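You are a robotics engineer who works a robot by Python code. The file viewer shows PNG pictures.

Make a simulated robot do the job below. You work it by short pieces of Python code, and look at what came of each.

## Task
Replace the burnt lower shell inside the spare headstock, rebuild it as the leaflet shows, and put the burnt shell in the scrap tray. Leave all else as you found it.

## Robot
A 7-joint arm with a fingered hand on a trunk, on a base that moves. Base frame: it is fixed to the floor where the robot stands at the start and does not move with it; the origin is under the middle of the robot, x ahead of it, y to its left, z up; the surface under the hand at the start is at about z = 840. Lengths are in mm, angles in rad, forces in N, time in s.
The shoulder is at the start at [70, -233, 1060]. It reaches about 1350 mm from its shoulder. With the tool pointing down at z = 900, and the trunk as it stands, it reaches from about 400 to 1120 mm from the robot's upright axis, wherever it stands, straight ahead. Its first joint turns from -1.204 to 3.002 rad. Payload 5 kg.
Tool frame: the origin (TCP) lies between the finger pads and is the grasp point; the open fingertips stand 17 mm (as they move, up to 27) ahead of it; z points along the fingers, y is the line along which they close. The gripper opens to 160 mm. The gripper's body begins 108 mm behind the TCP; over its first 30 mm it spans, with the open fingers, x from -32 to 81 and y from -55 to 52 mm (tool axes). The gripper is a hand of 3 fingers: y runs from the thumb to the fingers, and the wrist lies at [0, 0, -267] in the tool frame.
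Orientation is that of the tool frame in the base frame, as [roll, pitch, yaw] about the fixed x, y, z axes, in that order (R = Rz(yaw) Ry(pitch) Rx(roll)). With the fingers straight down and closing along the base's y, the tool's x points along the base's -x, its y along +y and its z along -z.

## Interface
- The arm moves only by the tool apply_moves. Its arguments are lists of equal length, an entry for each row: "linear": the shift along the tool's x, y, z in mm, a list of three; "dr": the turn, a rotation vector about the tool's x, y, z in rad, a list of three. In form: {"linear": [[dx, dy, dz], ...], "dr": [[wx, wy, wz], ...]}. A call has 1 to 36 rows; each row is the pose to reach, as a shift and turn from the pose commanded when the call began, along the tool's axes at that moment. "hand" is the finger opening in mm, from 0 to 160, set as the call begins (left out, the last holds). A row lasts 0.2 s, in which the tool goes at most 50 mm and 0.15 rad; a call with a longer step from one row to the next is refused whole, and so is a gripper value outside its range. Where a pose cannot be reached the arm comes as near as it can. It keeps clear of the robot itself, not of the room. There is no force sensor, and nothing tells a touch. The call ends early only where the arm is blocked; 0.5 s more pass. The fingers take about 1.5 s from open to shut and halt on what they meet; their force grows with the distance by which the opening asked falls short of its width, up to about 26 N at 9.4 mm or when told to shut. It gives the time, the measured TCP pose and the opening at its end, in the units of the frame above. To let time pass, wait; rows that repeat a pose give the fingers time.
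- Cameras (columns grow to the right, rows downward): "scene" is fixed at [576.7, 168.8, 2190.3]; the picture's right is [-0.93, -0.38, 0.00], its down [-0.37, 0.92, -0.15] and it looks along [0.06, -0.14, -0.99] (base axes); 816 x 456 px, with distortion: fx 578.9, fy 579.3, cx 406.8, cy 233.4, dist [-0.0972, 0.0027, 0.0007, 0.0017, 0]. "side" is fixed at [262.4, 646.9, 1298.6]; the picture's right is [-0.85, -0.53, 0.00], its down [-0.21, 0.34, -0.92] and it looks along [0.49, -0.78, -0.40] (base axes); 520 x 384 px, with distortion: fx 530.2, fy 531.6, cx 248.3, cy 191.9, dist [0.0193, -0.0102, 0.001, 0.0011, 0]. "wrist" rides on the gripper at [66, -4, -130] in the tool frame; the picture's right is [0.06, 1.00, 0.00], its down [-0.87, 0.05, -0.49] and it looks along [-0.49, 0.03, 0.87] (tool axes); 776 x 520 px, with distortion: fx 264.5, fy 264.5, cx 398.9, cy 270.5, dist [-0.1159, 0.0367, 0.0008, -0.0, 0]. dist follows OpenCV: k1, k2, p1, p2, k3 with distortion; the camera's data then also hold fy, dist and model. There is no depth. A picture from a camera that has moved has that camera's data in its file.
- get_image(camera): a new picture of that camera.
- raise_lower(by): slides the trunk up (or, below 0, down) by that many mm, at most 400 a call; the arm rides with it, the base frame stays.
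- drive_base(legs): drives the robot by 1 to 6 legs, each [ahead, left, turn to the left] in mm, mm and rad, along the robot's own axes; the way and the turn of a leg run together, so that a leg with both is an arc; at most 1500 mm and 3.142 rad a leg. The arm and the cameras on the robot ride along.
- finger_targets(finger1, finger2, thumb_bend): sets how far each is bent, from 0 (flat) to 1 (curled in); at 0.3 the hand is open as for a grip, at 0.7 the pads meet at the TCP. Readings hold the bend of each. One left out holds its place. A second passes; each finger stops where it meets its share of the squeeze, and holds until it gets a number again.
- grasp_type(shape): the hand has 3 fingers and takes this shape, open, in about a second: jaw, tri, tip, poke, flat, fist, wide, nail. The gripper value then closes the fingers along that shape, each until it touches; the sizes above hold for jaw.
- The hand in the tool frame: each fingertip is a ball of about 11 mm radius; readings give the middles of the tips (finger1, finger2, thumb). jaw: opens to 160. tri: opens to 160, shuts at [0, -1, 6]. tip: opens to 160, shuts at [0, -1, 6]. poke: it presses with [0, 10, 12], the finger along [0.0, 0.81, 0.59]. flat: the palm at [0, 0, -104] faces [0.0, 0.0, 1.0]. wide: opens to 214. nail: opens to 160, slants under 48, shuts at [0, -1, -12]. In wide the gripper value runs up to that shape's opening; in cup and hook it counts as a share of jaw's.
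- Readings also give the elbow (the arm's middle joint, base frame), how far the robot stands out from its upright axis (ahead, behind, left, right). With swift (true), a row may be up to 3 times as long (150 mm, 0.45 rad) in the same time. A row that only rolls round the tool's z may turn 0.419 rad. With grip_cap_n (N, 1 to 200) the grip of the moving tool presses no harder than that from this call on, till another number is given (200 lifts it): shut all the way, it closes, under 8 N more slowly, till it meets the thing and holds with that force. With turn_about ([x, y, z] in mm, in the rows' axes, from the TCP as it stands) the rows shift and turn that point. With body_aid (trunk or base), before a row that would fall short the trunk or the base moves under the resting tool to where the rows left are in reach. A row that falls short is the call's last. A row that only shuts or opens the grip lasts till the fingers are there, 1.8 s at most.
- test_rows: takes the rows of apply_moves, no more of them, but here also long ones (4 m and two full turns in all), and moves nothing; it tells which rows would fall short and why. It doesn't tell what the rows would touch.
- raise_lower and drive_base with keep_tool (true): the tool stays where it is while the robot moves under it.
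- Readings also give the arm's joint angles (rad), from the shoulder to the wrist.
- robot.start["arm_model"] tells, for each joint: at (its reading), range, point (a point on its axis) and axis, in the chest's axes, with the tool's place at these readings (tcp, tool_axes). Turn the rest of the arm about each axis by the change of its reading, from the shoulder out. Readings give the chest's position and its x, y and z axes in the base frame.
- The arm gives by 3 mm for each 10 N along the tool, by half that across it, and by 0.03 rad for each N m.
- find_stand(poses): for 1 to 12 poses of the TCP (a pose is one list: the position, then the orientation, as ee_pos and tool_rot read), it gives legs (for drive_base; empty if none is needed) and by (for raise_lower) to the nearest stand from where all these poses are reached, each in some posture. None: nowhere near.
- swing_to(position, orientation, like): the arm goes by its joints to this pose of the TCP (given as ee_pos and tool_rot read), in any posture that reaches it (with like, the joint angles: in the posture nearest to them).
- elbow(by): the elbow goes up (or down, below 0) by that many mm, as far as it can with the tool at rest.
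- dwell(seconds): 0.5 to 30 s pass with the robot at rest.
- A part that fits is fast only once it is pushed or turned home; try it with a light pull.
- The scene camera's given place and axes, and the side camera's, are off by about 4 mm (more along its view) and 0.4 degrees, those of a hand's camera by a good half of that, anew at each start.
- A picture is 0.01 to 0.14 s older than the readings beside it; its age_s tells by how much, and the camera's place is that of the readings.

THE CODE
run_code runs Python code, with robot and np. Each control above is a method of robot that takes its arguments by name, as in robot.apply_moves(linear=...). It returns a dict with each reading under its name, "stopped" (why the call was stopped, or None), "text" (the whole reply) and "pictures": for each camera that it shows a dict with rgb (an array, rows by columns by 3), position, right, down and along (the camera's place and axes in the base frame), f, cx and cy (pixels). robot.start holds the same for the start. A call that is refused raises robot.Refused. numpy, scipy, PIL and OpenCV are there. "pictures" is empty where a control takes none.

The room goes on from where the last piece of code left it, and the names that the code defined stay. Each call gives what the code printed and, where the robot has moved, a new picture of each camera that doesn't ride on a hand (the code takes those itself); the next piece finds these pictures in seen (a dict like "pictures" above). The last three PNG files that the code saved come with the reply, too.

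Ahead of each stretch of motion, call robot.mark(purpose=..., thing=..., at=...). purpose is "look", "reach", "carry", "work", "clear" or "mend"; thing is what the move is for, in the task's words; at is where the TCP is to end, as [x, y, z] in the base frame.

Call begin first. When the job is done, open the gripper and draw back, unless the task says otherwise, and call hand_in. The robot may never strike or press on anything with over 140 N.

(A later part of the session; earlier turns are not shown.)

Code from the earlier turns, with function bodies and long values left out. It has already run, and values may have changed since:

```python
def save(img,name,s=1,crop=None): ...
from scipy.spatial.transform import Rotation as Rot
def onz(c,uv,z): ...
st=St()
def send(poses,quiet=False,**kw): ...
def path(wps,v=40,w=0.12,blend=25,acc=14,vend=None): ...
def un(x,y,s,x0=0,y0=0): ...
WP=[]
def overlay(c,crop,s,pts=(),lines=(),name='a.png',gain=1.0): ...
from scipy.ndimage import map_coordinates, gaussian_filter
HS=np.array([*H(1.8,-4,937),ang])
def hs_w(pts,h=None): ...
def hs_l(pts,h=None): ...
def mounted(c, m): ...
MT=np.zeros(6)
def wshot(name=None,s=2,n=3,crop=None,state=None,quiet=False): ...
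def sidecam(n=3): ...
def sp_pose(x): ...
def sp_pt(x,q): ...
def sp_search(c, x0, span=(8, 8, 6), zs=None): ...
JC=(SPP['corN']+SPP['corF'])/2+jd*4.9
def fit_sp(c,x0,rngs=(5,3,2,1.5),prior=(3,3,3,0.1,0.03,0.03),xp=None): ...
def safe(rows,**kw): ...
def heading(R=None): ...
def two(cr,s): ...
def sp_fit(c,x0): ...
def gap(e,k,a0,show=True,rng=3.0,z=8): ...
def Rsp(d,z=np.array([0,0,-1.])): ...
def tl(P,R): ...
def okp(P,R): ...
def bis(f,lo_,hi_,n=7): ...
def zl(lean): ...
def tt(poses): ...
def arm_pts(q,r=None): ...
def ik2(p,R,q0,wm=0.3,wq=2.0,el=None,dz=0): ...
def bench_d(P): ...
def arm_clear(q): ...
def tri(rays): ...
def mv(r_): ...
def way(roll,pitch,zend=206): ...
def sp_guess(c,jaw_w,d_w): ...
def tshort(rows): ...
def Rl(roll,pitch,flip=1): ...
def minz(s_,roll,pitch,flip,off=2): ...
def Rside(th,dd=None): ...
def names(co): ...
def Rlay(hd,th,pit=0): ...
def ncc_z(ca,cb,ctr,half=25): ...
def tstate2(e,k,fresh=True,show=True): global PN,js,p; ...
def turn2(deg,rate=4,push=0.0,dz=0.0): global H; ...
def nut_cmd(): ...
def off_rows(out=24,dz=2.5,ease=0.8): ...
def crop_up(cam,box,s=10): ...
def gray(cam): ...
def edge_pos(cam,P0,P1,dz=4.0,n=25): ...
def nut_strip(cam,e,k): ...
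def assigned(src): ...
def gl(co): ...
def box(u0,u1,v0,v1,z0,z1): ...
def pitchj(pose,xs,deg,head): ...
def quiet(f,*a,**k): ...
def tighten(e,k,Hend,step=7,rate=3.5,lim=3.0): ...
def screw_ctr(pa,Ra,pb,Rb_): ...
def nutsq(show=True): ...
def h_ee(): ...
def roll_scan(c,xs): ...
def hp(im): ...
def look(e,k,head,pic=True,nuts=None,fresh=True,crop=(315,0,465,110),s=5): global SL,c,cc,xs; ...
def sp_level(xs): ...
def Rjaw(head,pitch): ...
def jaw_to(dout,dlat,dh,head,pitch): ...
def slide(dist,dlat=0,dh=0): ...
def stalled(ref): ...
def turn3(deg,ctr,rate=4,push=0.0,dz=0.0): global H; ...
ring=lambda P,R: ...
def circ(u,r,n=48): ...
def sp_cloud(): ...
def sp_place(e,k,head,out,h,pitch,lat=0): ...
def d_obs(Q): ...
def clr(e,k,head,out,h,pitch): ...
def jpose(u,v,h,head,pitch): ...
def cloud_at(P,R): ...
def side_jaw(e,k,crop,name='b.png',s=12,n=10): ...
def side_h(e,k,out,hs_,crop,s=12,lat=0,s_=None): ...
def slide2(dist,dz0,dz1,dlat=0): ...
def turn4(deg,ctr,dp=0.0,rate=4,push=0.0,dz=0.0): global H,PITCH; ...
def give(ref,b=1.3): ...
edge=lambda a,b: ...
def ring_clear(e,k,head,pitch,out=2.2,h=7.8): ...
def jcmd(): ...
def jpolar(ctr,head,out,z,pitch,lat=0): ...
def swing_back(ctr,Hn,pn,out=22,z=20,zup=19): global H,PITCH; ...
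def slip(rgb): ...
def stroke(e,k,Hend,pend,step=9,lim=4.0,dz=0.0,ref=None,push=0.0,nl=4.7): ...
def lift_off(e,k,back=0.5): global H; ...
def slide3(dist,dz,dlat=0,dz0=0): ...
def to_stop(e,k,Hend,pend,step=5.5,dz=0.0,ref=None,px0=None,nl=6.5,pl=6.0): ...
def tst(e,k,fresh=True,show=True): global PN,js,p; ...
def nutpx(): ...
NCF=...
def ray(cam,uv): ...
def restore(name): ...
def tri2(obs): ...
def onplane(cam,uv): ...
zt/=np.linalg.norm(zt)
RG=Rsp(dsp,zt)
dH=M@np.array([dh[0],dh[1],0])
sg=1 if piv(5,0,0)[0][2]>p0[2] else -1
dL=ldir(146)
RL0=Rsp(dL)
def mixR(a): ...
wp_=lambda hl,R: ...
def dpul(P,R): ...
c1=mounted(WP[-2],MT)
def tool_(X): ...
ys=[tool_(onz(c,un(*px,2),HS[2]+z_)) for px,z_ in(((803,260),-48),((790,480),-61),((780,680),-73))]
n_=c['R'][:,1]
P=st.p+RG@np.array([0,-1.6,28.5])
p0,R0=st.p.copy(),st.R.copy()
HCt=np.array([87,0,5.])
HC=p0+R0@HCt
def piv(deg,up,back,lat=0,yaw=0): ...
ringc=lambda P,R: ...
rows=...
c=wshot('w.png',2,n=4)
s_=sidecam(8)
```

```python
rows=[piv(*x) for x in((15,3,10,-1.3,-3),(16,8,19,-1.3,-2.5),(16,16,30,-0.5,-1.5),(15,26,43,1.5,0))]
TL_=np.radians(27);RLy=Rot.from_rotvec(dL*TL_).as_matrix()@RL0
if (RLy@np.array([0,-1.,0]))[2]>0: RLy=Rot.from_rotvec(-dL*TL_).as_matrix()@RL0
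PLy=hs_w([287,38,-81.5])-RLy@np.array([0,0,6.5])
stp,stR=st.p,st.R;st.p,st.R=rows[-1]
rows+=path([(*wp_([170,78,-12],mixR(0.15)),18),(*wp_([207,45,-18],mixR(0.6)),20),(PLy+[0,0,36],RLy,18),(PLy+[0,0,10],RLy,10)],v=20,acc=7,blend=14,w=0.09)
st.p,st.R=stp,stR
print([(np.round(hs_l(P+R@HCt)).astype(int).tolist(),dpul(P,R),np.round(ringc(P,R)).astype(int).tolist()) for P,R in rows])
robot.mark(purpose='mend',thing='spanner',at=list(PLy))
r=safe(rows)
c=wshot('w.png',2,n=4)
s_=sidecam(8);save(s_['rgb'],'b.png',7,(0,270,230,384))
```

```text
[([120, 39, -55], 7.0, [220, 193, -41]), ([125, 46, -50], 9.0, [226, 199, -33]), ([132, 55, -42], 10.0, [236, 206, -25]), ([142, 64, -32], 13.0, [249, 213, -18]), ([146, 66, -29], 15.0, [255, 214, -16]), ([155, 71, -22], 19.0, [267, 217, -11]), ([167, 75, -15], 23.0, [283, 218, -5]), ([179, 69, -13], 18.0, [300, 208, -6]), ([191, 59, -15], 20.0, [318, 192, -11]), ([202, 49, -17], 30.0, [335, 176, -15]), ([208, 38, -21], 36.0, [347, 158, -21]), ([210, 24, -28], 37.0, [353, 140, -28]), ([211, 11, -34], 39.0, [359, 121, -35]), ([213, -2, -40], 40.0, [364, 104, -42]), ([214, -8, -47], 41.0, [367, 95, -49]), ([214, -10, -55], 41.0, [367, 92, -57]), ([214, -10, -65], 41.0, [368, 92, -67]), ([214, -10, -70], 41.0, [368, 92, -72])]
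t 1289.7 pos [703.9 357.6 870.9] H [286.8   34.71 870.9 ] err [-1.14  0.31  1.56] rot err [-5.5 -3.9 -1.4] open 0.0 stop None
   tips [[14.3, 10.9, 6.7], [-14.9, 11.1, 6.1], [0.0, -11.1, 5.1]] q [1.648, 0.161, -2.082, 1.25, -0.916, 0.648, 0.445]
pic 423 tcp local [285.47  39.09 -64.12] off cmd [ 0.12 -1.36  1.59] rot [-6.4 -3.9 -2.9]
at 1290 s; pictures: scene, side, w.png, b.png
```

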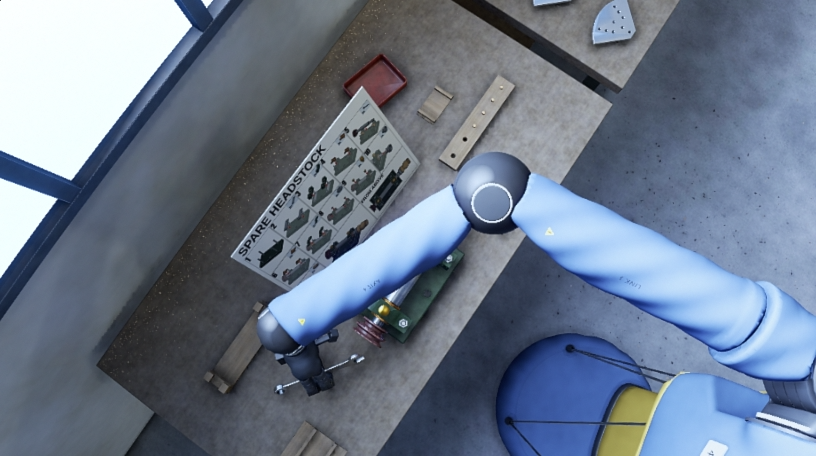

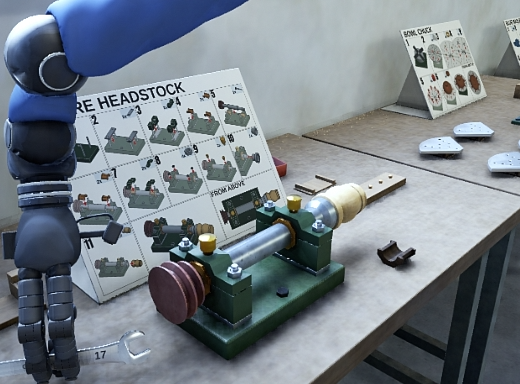

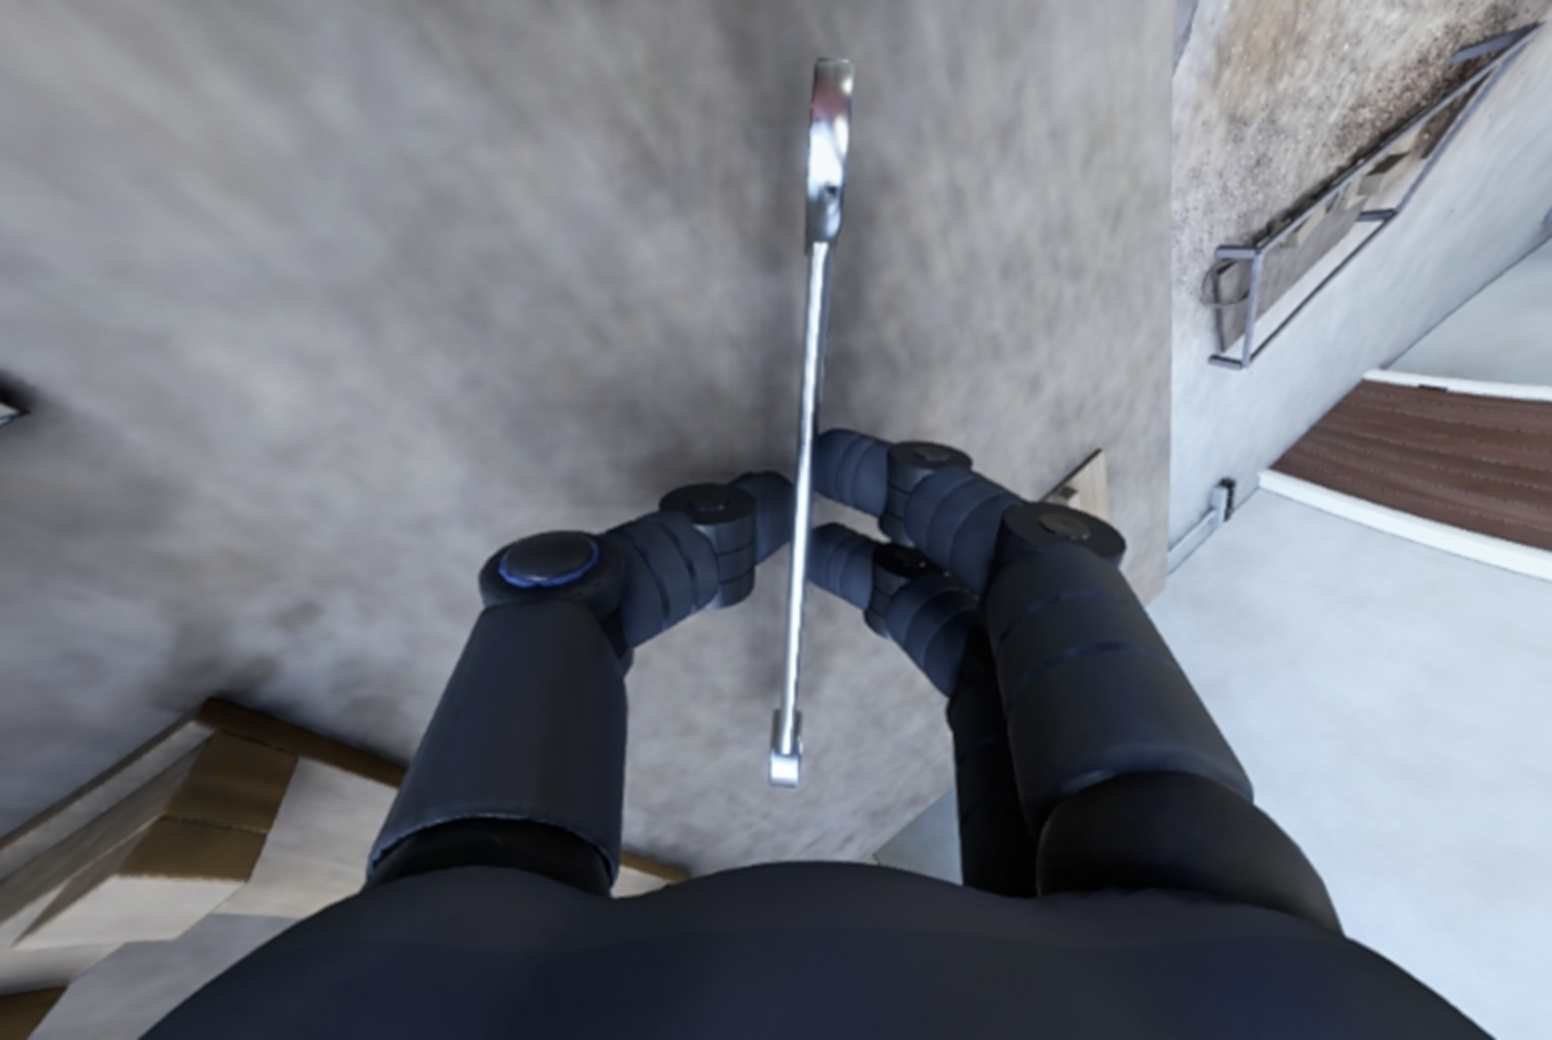

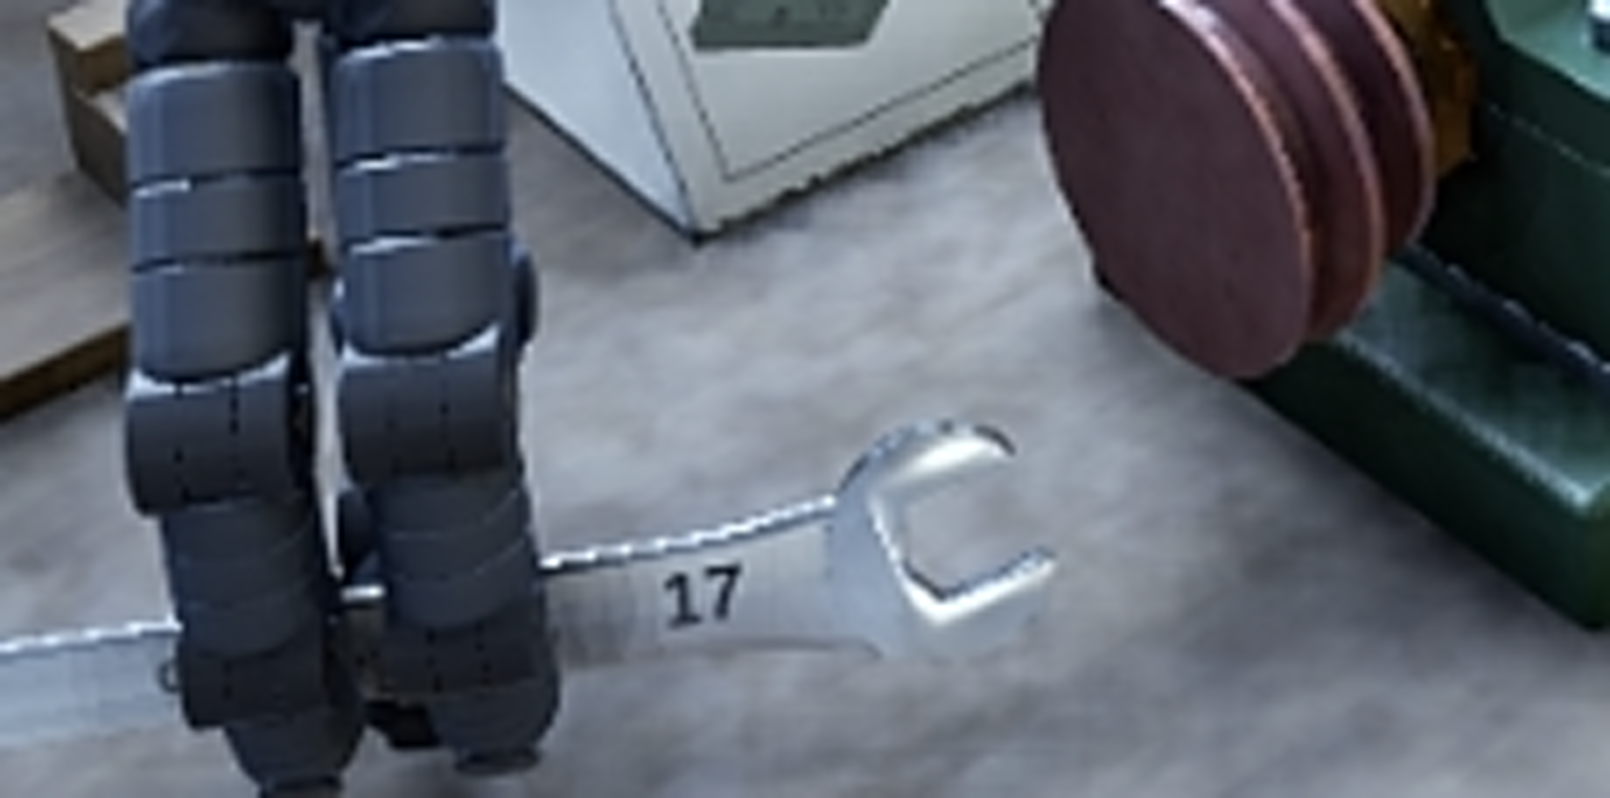

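```python
robot.mark(purpose='mend',thing='spanner',at=list(PLy))
r=safe([(PLy+[0,0,z_],RLy) for z_ in(6,2.5,0.3)],quiet=True)
zb=-RLy[:,2];p1=st.p.copy()
RGn=Rsp(dL);HV=hs_w([280,44,-20])
rows=[(p1+zb*k_,RLy) for k_ in(2,8,18)]
stp=st.p;st.p=rows[-1][0]
rows+=path([(p1+zb*50,RLy,16),(HV,RGn,14)],v=16,acc=8,blend=14,w=0.11)
st.p=stp
print([np.round(hs_l(x[0])).astype(int).tolist() for x in rows])
r=safe(rows,hand=20)
st.last=robot.grasp_type(shape='nail')
c=wshot('w.png',2,n=4)
```

```text
[[285, 41, -74], [283, 43, -68], [281, 47, -59], [279, 50, -54], [276, 55, -42], [274, 57, -32], [275, 55, -28], [276, 52, -26], [278, 49, -23], [279, 45, -21], [280, 44, -20]]
t 1293.3 pos [705.9 352.8 916.7] H [282.55  37.71 916.7 ] err [-1.47  1.5   1.65] rot err [ 0.4  0.4 -3.4] open 19.8 stop None
   tips [[14.8, 19.6, 5.9], [-14.7, 21.4, 6.8], [-0.1, -22.0, 4.8]] q [1.81, 0.052, -2.143, 1.438, -1.042, 0.3, 0.637]
pic 424 tcp local [282.7   42.68 -19.46] off cmd [ 2.7  -1.32  0.54] rot [ 2.1 -1.9 -3.6]
at 1294 s; pictures: scene, side, w.png
```

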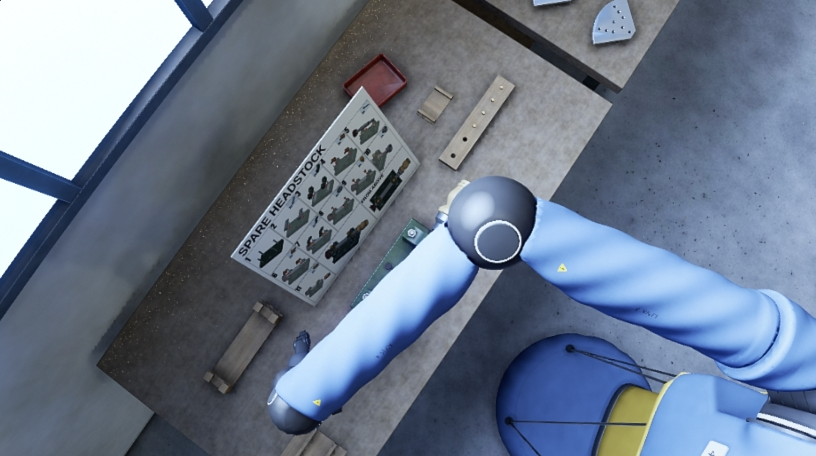

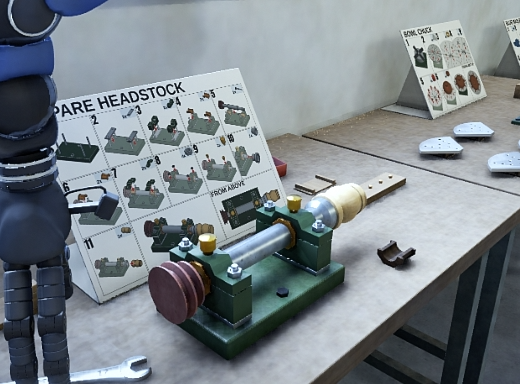

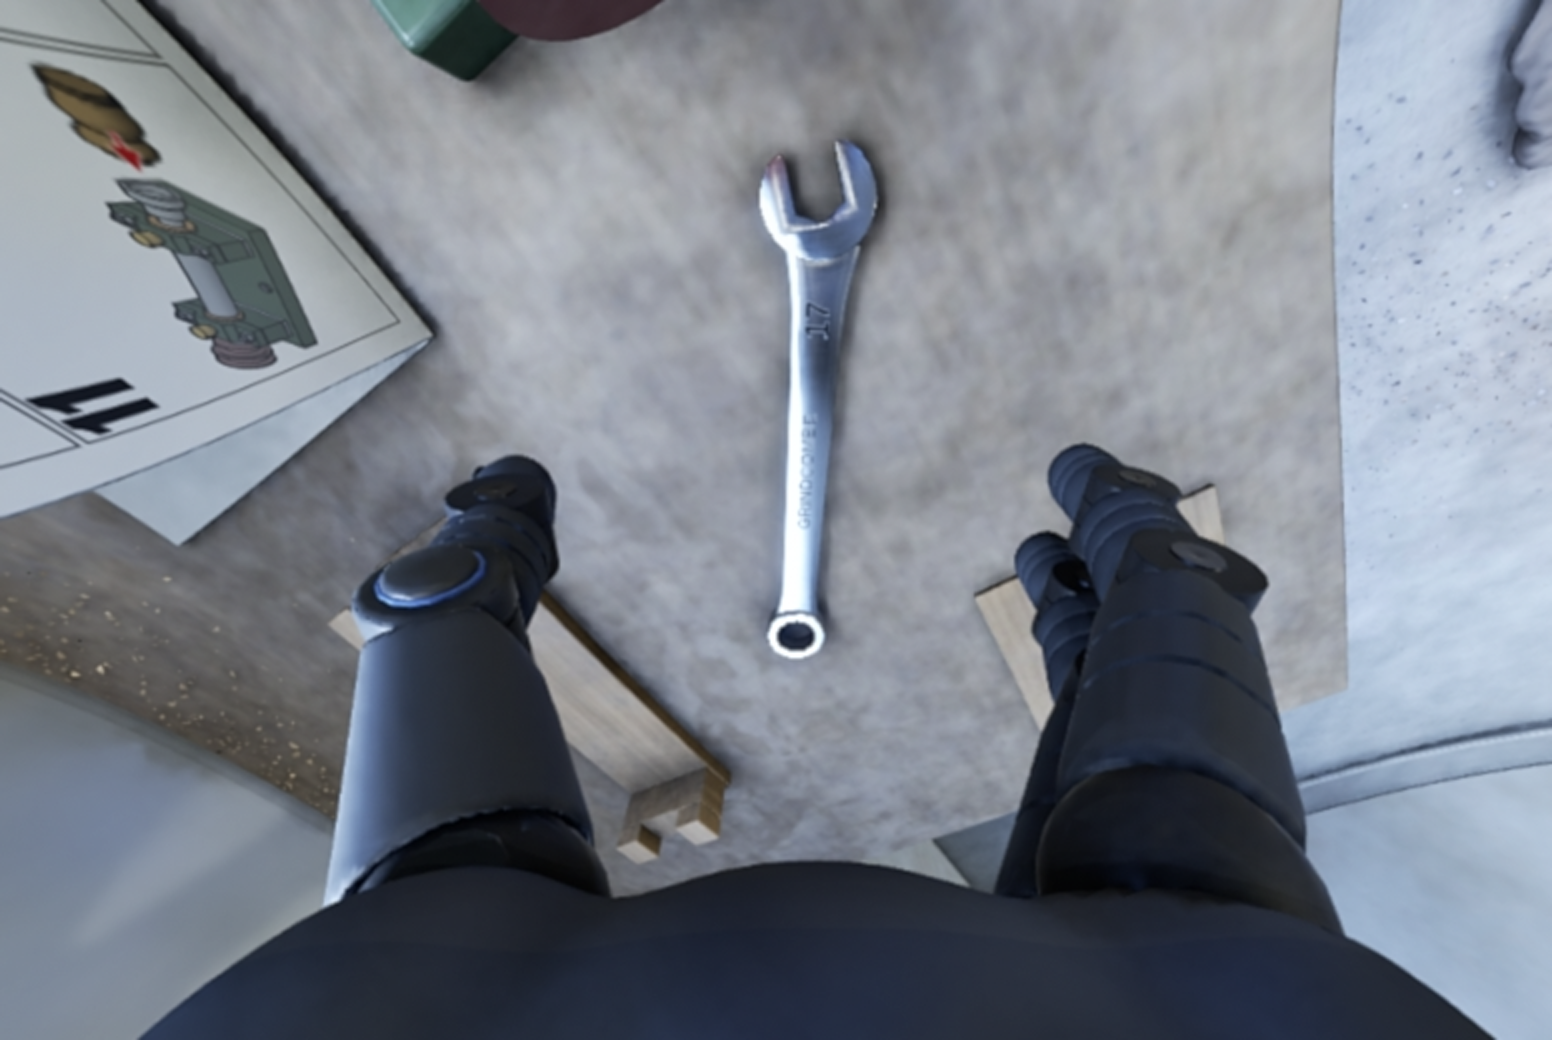

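```python
c['sm']=[gaussian_filter(c['rgb'][...,k_].astype(float),0.5) for k_ in range(3)]
rw=onz(c,un(797,634,2),847);hd_=onz(c,un(817,192,2),844.5)
d=hd_-rw;d[2]=0;print(np.linalg.norm(d));d/=np.linalg.norm(d);jw=rw+d*184;jw[2]=841.5
x0=sp_guess(c,jw,d);print(x0[:3],np.degrees(x0[3:]))
x1=sp_search(c,x0,(8,8,2))
x_,uv,ln,md=fit_sp(c,x1,rngs=(2.5,2,1.5),prior=(3,3,2,0.01,0.01,0.04));print(x_[:3],np.degrees(x_[3:]),md,sp_pt(x_,[-480+x_[0],188,-82.7]))
overlay(c,(280,0,520,400),2,pts=[uv],lines=ln,name='sp.png')
Rs,ts=sp_pose(x_);jw=c['tcp']+c['R']@ts;d=c['R']@Rs[:,0];d[2]=0;d/=np.linalg.norm(d);print(hs_l(jw),jw[2])
Rg=Rot.from_euler('z',np.radians(-0.8)).as_matrix()@Rsp(d)
PG=jw-Rg@np.array([97.5,-3.9,0])-(c['tcp']-st.p)*[.5,.5,0]-np.array([-1.6,1.3,0])*.5;PG[2]=838.8;print(hs_l(PG),heading(Rg))
robot.mark(purpose='mend',thing='spanner',at=list(PG))
r=safe(path([(PG+[0,0,55],Rg,6),(PG+[0,0,14],Rg,11)],v=10,acc=5,blend=3),hand=28,grip_cap_n=5)
c=wshot(n=4)
x_=sp_fit(c,np.array([97.5,-3.9,12.5,0.02,0,-0.014]));print(sp_pt(x_,[-480+x_[0],188,-82.7]))
```

```text
184.29111278134917
[86.96  1.2  73.84] [ 0.01  0.16 -1.45]
[86.83  1.19 76.59] [ 3.79  1.6  -1.3 ] 0.34827125802841935 [ 0.1   4.87 79.39]
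[211.74  -7.02 -96.29] 838.7559446104394
[293.16  45.5  -96.25] 56.24130654094442
t 1296.7 pos [711.1 365.5 852.2] H [296.08  40.01 852.2 ] err [-0.56  1.67 -0.6 ] rot err [ 1.1 -0.3 -6.6] open 29.8 stop None
   tips [[15.7, 24.3, -11.7], [-14.4, 25.0, -10.5], [-0.1, -28.9, -12.6]] q [1.733, 0.012, -2.178, 1.367, -1.002, 0.269, 0.623]
pic 425 tcp local [295.33  45.02 -81.38] off cmd [ 2.17 -0.48  0.86] rot [ 2.  -1.4 -7. ]
spanner in hand [98.8  -4.49 13.28] [ 3.11  0.23 -1.5 ] 0.39 370
[ 0.08 -0.13 14.05]
at 1297 s; pictures: scene, side, sp.png
```

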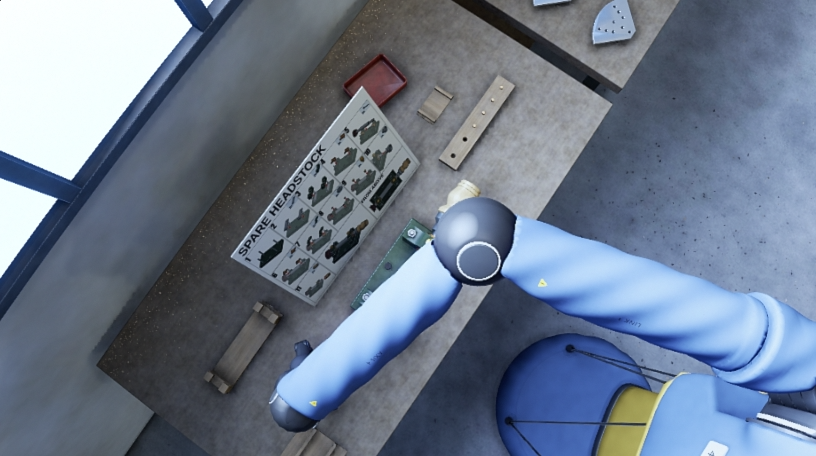

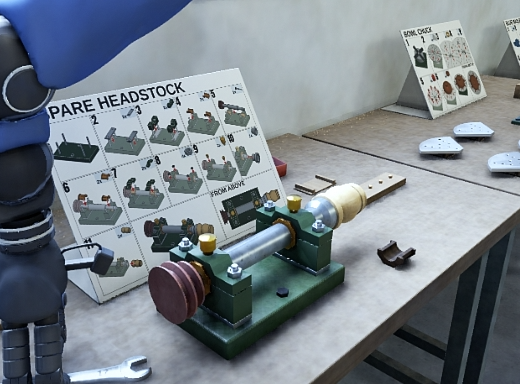

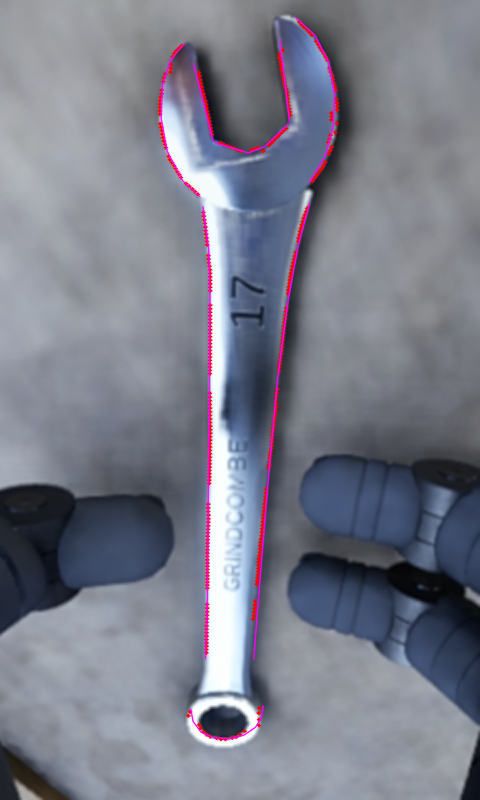

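```python
P=st.p+st.R@np.array([0.8,0.8,0]);P[2]=835.6
r=send(path([(P+[0,0,6],st.R,6),(P,st.R,3)],v=6,acc=4,blend=2),hand=26,grip_cap_n=5)
c=wshot(n=4)
x_=sp_fit(c,np.array([98,-5,-1.0,0.034,0,-0.025]))
P=st.p.copy();P[2]-=0.8
r=send([(P,st.R)]*3,hand=0,grip_cap_n=5)
c=wshot(n=4)
x_=sp_fit(c,np.array([98,-4.5,-1.0,0.034,0,-0.02]))
save(np.concatenate([WP[i]['rgb'][200:400,340:460] for i in (351,352,len(WP)-2,len(WP)-1)],1),'a.png',4)
```

```text
t 1298.0 pos [709.3 364.1 838.1] H [294.32  38.56 838.1 ] err [-1.23  0.25  2.5 ] rot err [ 2.5 -1.8 -6.6] open 26.5 stop None
   tips [[14.6, 22.1, -12.9], [-14.9, 23.9, -11.6], [0.3, -25.5, -12.7]] q [1.712, 0.009, -2.183, 1.356, -0.993, 0.255, 0.618]
pic 426 tcp local [294.38  44.59 -96.13] off cmd [1.44 0.2  3.32] rot [ 1.9 -5.  -7.3]
spanner in hand [97.97 -5.03 -1.12] [ 2.72  0.06 -1.65] 0.32 363
t 1299.1 pos [709.2 365.5 838.5] H [295.67  38.16 838.5 ] err [-1.33  1.65  3.7 ] rot err [ 2.5 -1.8 -6.6] open 13.4 stop None
   tips [[16.1, 16.0, -12.2], [-14.1, 14.1, -11.9], [0.1, -21.0, -14.7]] q [1.71, 0.009, -2.183, 1.354, -0.995, 0.255, 0.618]
pic 427 tcp local [294.9   43.34 -96.04] off cmd [ 1.96 -1.05  4.21] rot [ 2.4 -4.3 -7. ]
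spanner in hand [98.32 -6.5  -1.25] [ 2.87  0.08 -1.7 ] 0.29 333
at 1299 s; pictures: scene, side, sp.png, a.png
```

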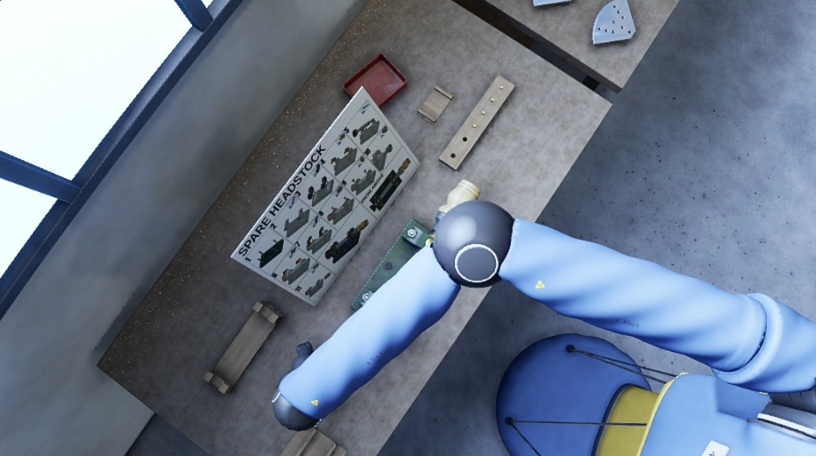

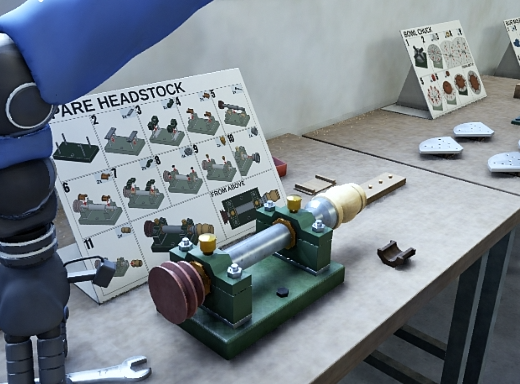

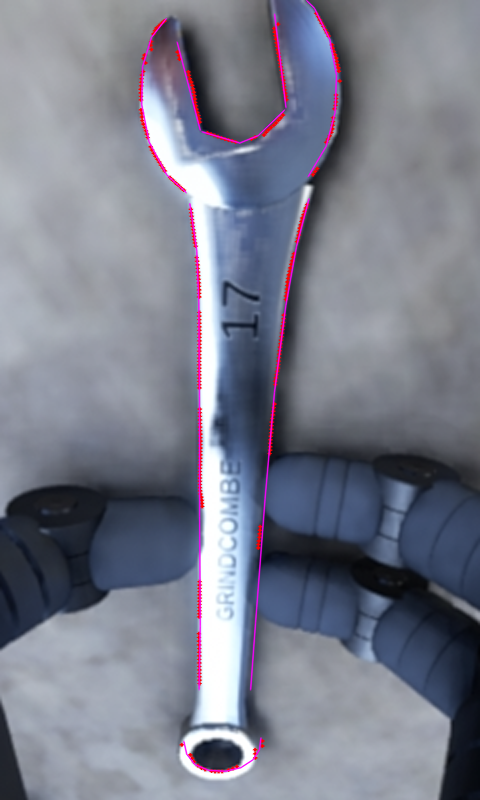

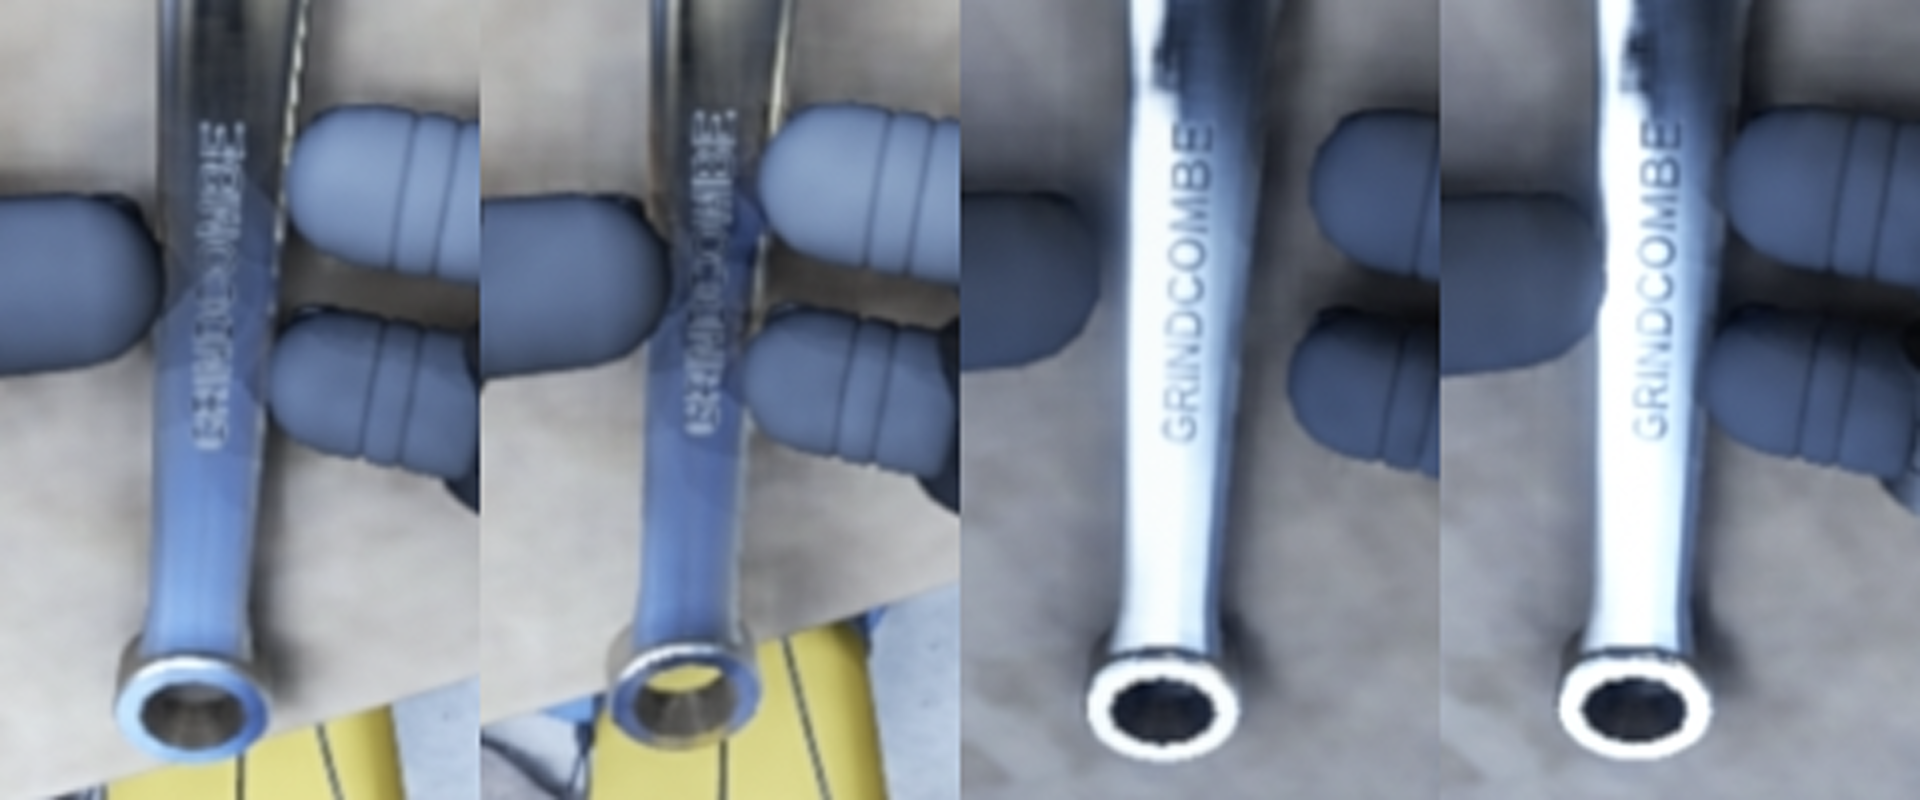

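```python
p0=st.p.copy()
robot.mark(purpose='mend',thing='spanner',at=list(p0+[0,0,30]))
r=send([(p0+[0,0,z_],st.R) for z_ in(0.5,1.5,3,6,12,20,27,30)],hand=0,grip_cap_n=12)
c=wshot(n=4)
xs=sp_fit(c,np.array([97.9,-5.5,0.5,0.06,0,-0.022]));print(roll_scan(c,xs))
save(np.concatenate([WP[i]['rgb'][0:400,340:470] for i in (352,353,len(WP)-2,len(WP)-1)],1),'a.png',2.5)
s_=sidecam(10);save(s_['rgb'],'b.png',7,(0,300,200,384))
```

```text
t 1301.2 pos [709.  364.1 867.2] H [294.26  38.27 867.2 ] err [-1.53  0.25  2.4 ] rot err [ 1.8 -1.  -7.6] open 7.8 stop None
   tips [[14.2, 15.7, -10.6], [-14.5, 13.7, -11.5], [-0.4, -18.3, -12.8]] q [1.744, 0.023, -2.161, 1.382, -1.019, 0.267, 0.623]
pic 428 tcp local [293.19  44.81 -67.69] off cmd [0.25 0.42 2.55] rot [ 1.5 -1.7 -8.8]
spanner in hand [98.01 -4.96  0.94] [ 4.72 -0.19 -1.69] 0.28 310
[(-6, np.float64(0.27), 280, np.float64(-0.7)), (0, np.float64(0.261), 278, np.float64(1.0)), (4, np.float64(0.267), 299, np.float64(1.1)), (8, np.float64(0.289), 316, np.float64(0.8)), (12, np.float64(0.297), 335, np.float64(-0.4)), (16, np.float64(0.371), 341, np.float64(-1.7)), (22, np.float64(0.362), 293, np.float64(-2.3))]
at 1301 s; pictures: scene, side, sp.png, a.png, b.png
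```

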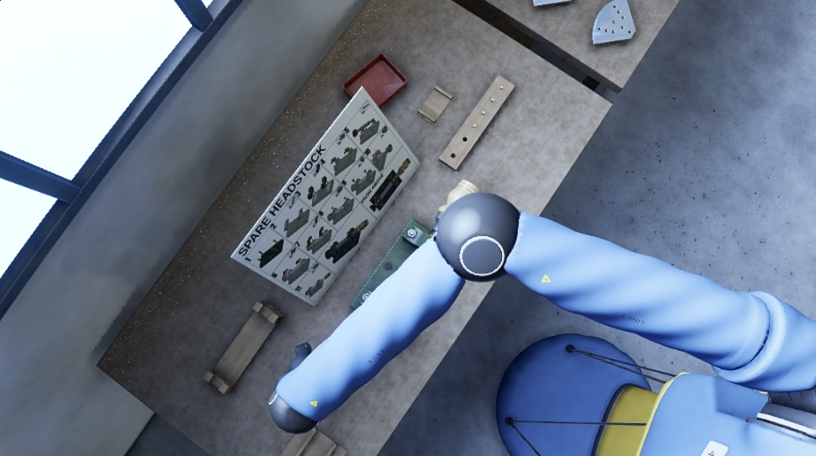

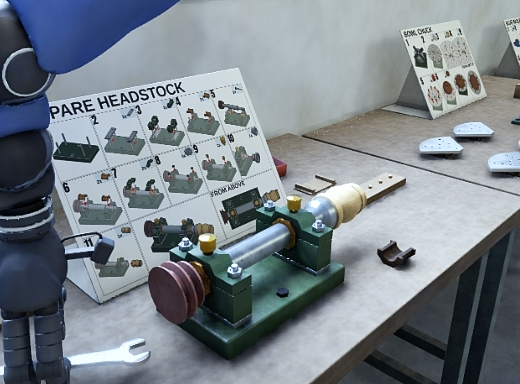

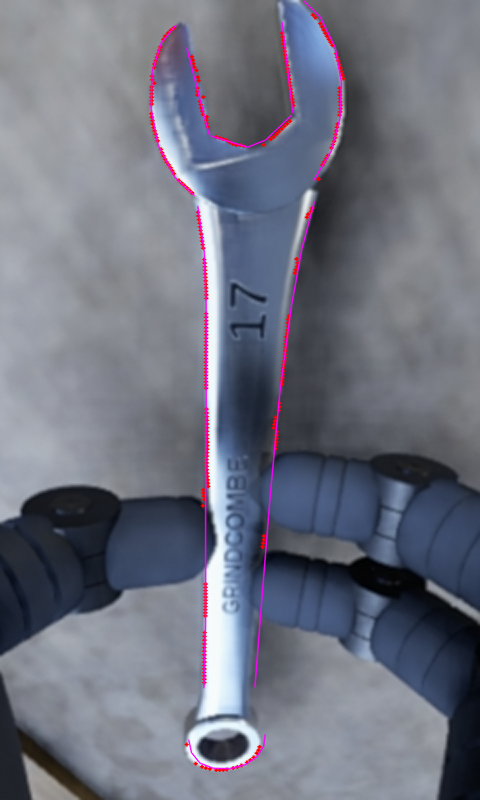

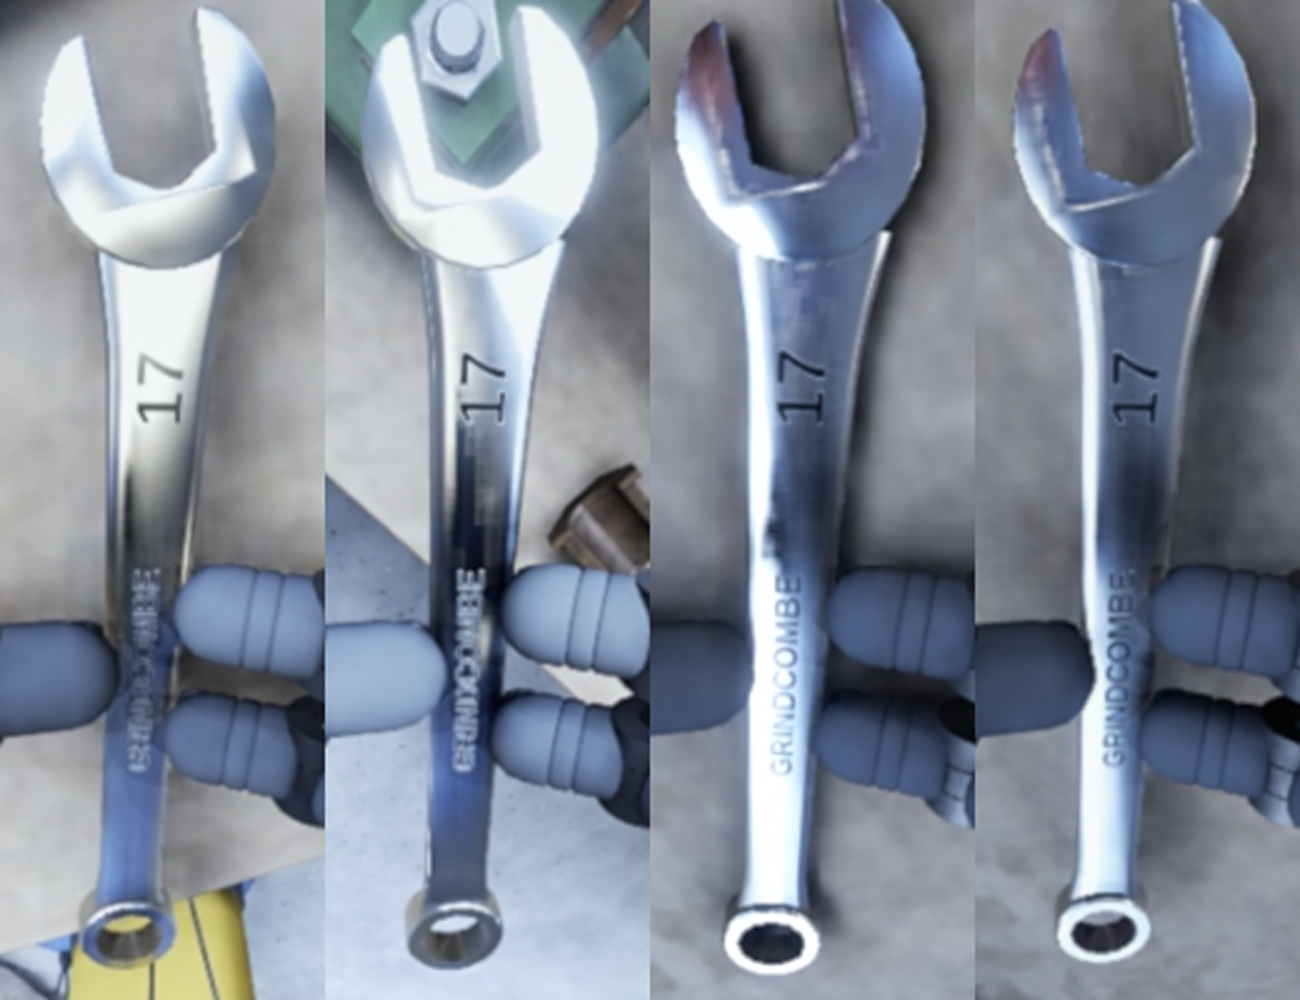

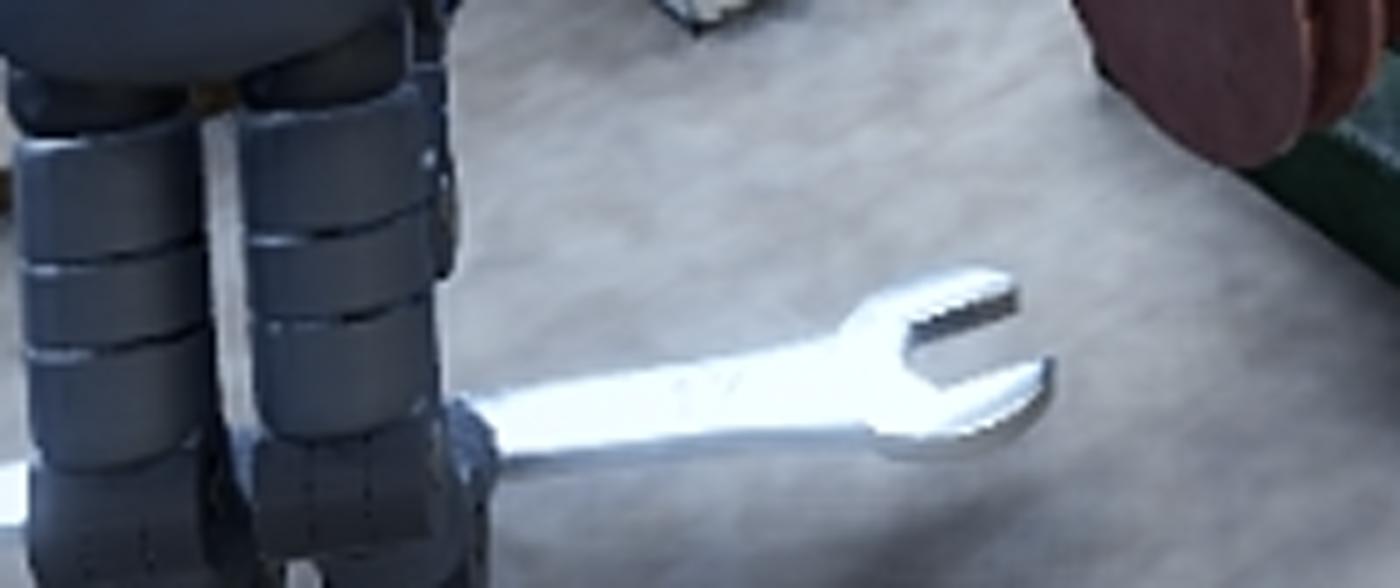

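```python
XS0=xs.copy();XS0[3]=np.radians(6.5);xs=XS0.copy();REF=c['rgb'].copy()
ids=[i for i in range(378,415) if 'cmd' in WP[i]]
print([(i,round(hs_l(WP[i]['cmd'][0])[2],1),round(heading(WP[i]['cmd'][1]),1)) for i in ids])
```

```text
[(378, np.float64(30.3), np.float64(44.9)), (379, np.float64(32.4), np.float64(36.7)), (380, np.float64(35.3), np.float64(30.7)), (381, np.float64(37.8), np.float64(25.0)), (382, np.float64(42.8), np.float64(27.2)), (383, np.float64(51.8), np.float64(87.1)), (384, np.float64(36.7), np.float64(86.6)), (385, np.float64(31.7), np.float64(86.6)), (386, np.float64(31.9), np.float64(78.2)), (387, np.float64(32.2), np.float64(69.8)), (388, np.float64(32.4), np.float64(61.4)), (389, np.float64(32.6), np.float64(53.0)), (390, np.float64(33.0), np.float64(45.2)), (391, np.float64(33.4), np.float64(37.3)), (392, np.float64(35.8), np.float64(30.8)), (393, np.float64(37.1), np.float64(27.1)), (394, np.float64(38.4), np.float64(23.4)), (395, np.float64(38.4), np.float64(28.0)), (396, np.float64(43.4), np.float64(27.5)), (397, np.float64(47.9), np.float64(86.2)), (398, np.float64(38.5), np.float64(85.8)), (399, np.float64(31.5), np.float64(85.8)), (400, np.float64(31.5), np.float64(80.9)), (401, np.float64(31.5), np.float64(75.9)), (402, np.float64(31.5), np.float64(71.0)), (403, np.float64(31.5), np.float64(66.1)), (404, np.float64(31.5), np.float64(61.2)), (405, np.float64(31.5), np.float64(56.3)), (406, np.float64(31.5), np.float64(51.4)), (407, np.float64(31.5), np.float64(46.5)), (408, np.float64(31.5), np.float64(41.6)), (409, np.float64(32.7), np.float64(37.0)), (410, np.float64(33.9), np.float64(32.5)), (411, np.float64(35.0), np.float64(28.0)), (412, np.float64(35.0), np.float64(34.6)), (413, np.float64(40.0), np.float64(34.6)), (414, np.float64(59.4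), np.float64(61.5))]
at 1301 s; pictures: none, as the robot has not moved
```

```python
save(np.concatenate([np.concatenate([WP[i]['rgb'][0:125,335:465] for i in r_],1) for r_ in((381,395,412),(382,396,413))],0),'a.png',4)
for i in(381,382,395,396,412,413):
    w_=WP[i];print(i,np.round(w_['cmd'][1].T@(w_['tcp']-w_['cmd'][0]),1),np.round(np.degrees(Rot.from_matrix(w_['cmd'][1].T@w_['R']).as_rotvec()),2))
```

```text
381 [ 0.4  3.  -1.1] [ 0.12  0.28 -0.35]
382 [-0.7  2.  -0.8] [ 0.08 -0.37  0.06]
395 [-0.8  3.  -2.5] [ 0.   -0.12  0.37]
396 [ 0.1  2.  -1.4] [-0.04 -0.03 -0.16]
412 [-1.   1.7 -2.2] [ 0.26 -0.06  0.48]
413 [ 2.   0.8 -0.6] [ 0.37 -0.    0.38]
at 1301 s; pictures: a.png
```

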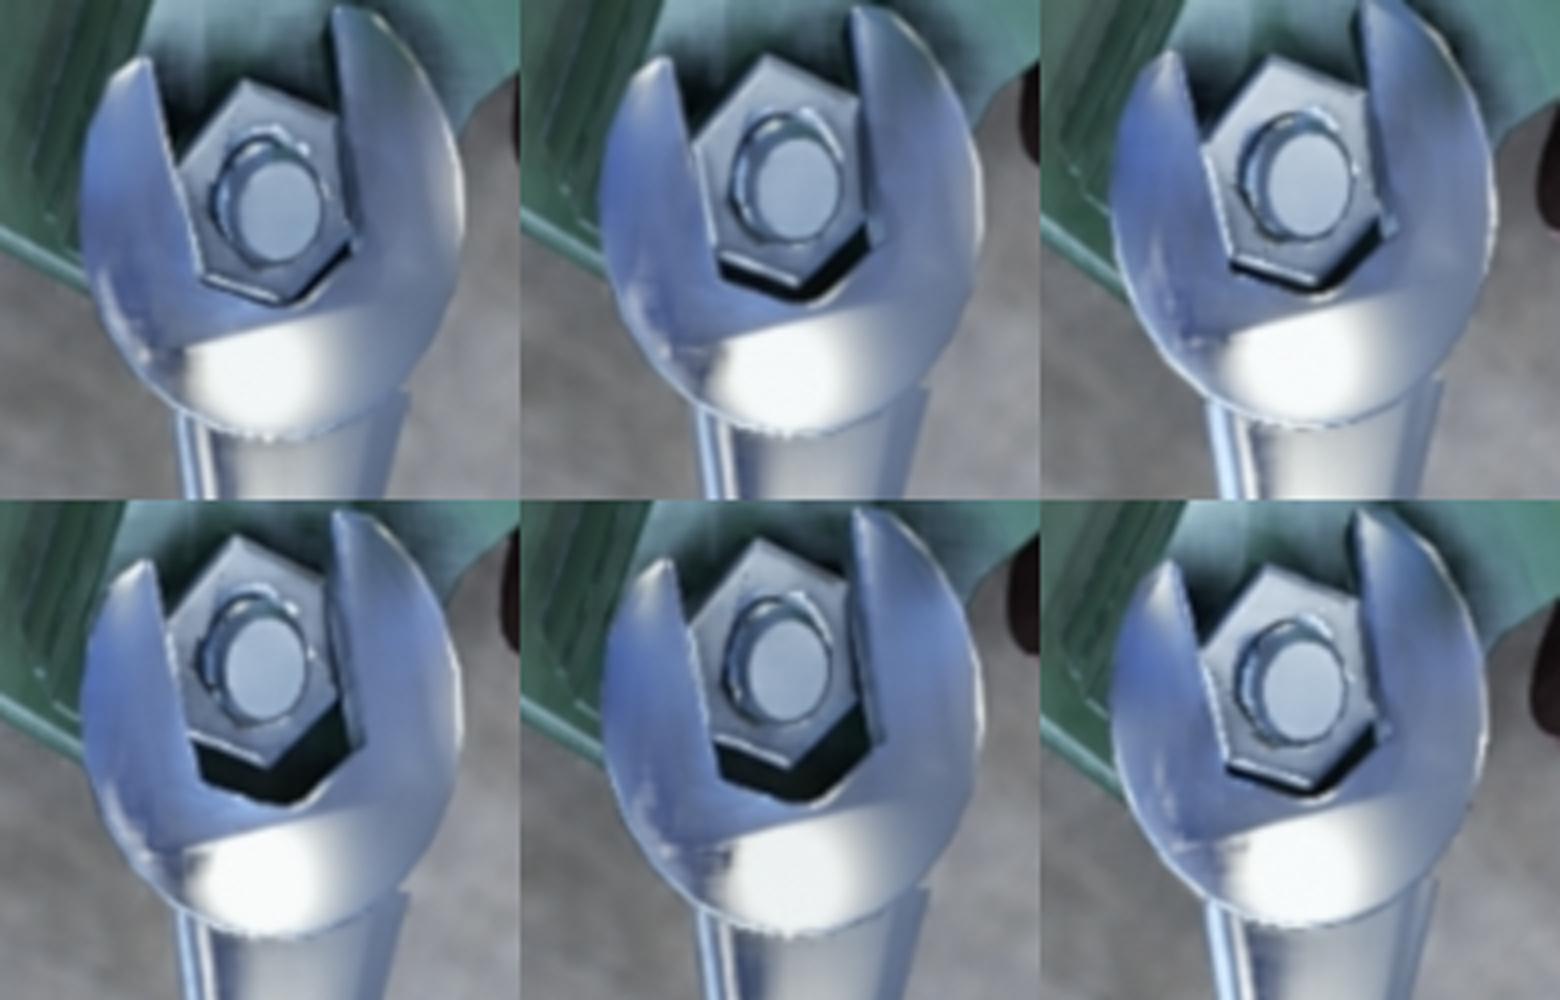

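```python
Hn=163.0
up=jpolar(NCF,Hn,21,36,13)
rows=path([(st.p+[0,0,95],st.R,22),(*jpose(130,45,58,162,8),26),(*jpose(10,55,46,163,12),26),(up[0],up[1],22)],v=26,acc=6,blend=25,w=0.09)
for P,R2 in rows:
    d_=d_obs(cloud_at(P,R2));print(np.round(hs_l(P+R2@sp_pt(xs,JC))).astype(int).tolist(),round(d_['pul1']),round(d_['oil']),round(d_['studPf']),round(d_['leaf']),end=' | ')
robot.mark(purpose='carry',thing='spanner to the far chuck-side cap nut',at=up[0].tolist())
r=safe(rows);H=Hn;E0,K0=-1,1;PITCH=13
js,p=look(-1,1,H,nuts=(),crop=(280,0,520,140),pic=False)
print('ee z',st.last['ee_pos'][2]-HS[2],h_ee())
g=gap(-1,1,12)
s_=sidecam(12);side_h(-1,1,21,(40,),(105,150,290,215),s=8,s_=s_)
```

```text
[209, -6, -66] 35 96 112 134 | [209, -6, -55] 35 96 112 137 | [209, -6, -38] 35 96 112 142 | [209, -6, -17] 35 96 112 151 | [209, -6, 4] 35 96 111 162 | [203, -2, 21] 29 90 105 166 | [188, 7, 32] 15 77 88 158 | [169, 19, 41] 13 61 66 145 | [151, 32, 49] 22 47 45 132 | [131, 42, 55] 31 33 35 119 | [107, 47, 56] 33 21 35 106 | [82, 49, 53] 33 18 32 90 | [57, 51, 51] 43 28 31 76 | [31, 53, 48] 52 44 32 68 | [8, 55, 46] 63 62 36 65 | [-14, 55, 43] 70 62 42 64 | [-34, 55, 40] 78 45 54 63 | [-50, 55, 38] 84 34 62 62 | [-61, 55, 37] 88 29 68 61 | [-65, 55, 36] 88 27 70 61 | t 1305.7 pos [708.7  82.3 996.2] H [ 19.19  99.51 996.2 ] err [-0.39  1.26  2.69] rot err [-3.3 -0.5 -2. ] open 7.8 stop None
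   tips [[14.2, 15.7, -10.6], [-14.5, 13.7, -11.5], [-0.4, -18.3, -12.8]] q [1.941, 0.627, -2.176, 1.742, -0.897, 0.286, 0.358]
spanner in hand [97.98 -5.16  0.93] [ 6.5  -0.2  -1.55] 0.35 299 slip px [(np.float64(-0.0), np.float64(0.1), 0.82), (np.float64(-10.1), np.float64(1.5), 0.0)]
  fit: tcp shift [-0.15 -0.47 -0.87] rot [-1.73  0.9   2.48] n 171 md 0.27
jaw: out, lateral, height, angle [21.2  -0.62 39.83 -0.17]
ee z 61.15407680614828 40.47826237664592
  nut flats 10.0 (score 26, off [ 1.4 -0.7]) -> jaw heading wanted 160.0; out, lat, h, angle [20.47 -0.45 40.51  2.66] ee z 61.2
at 1306 s; pictures: scene, side, a.png, t.png, b.png
```

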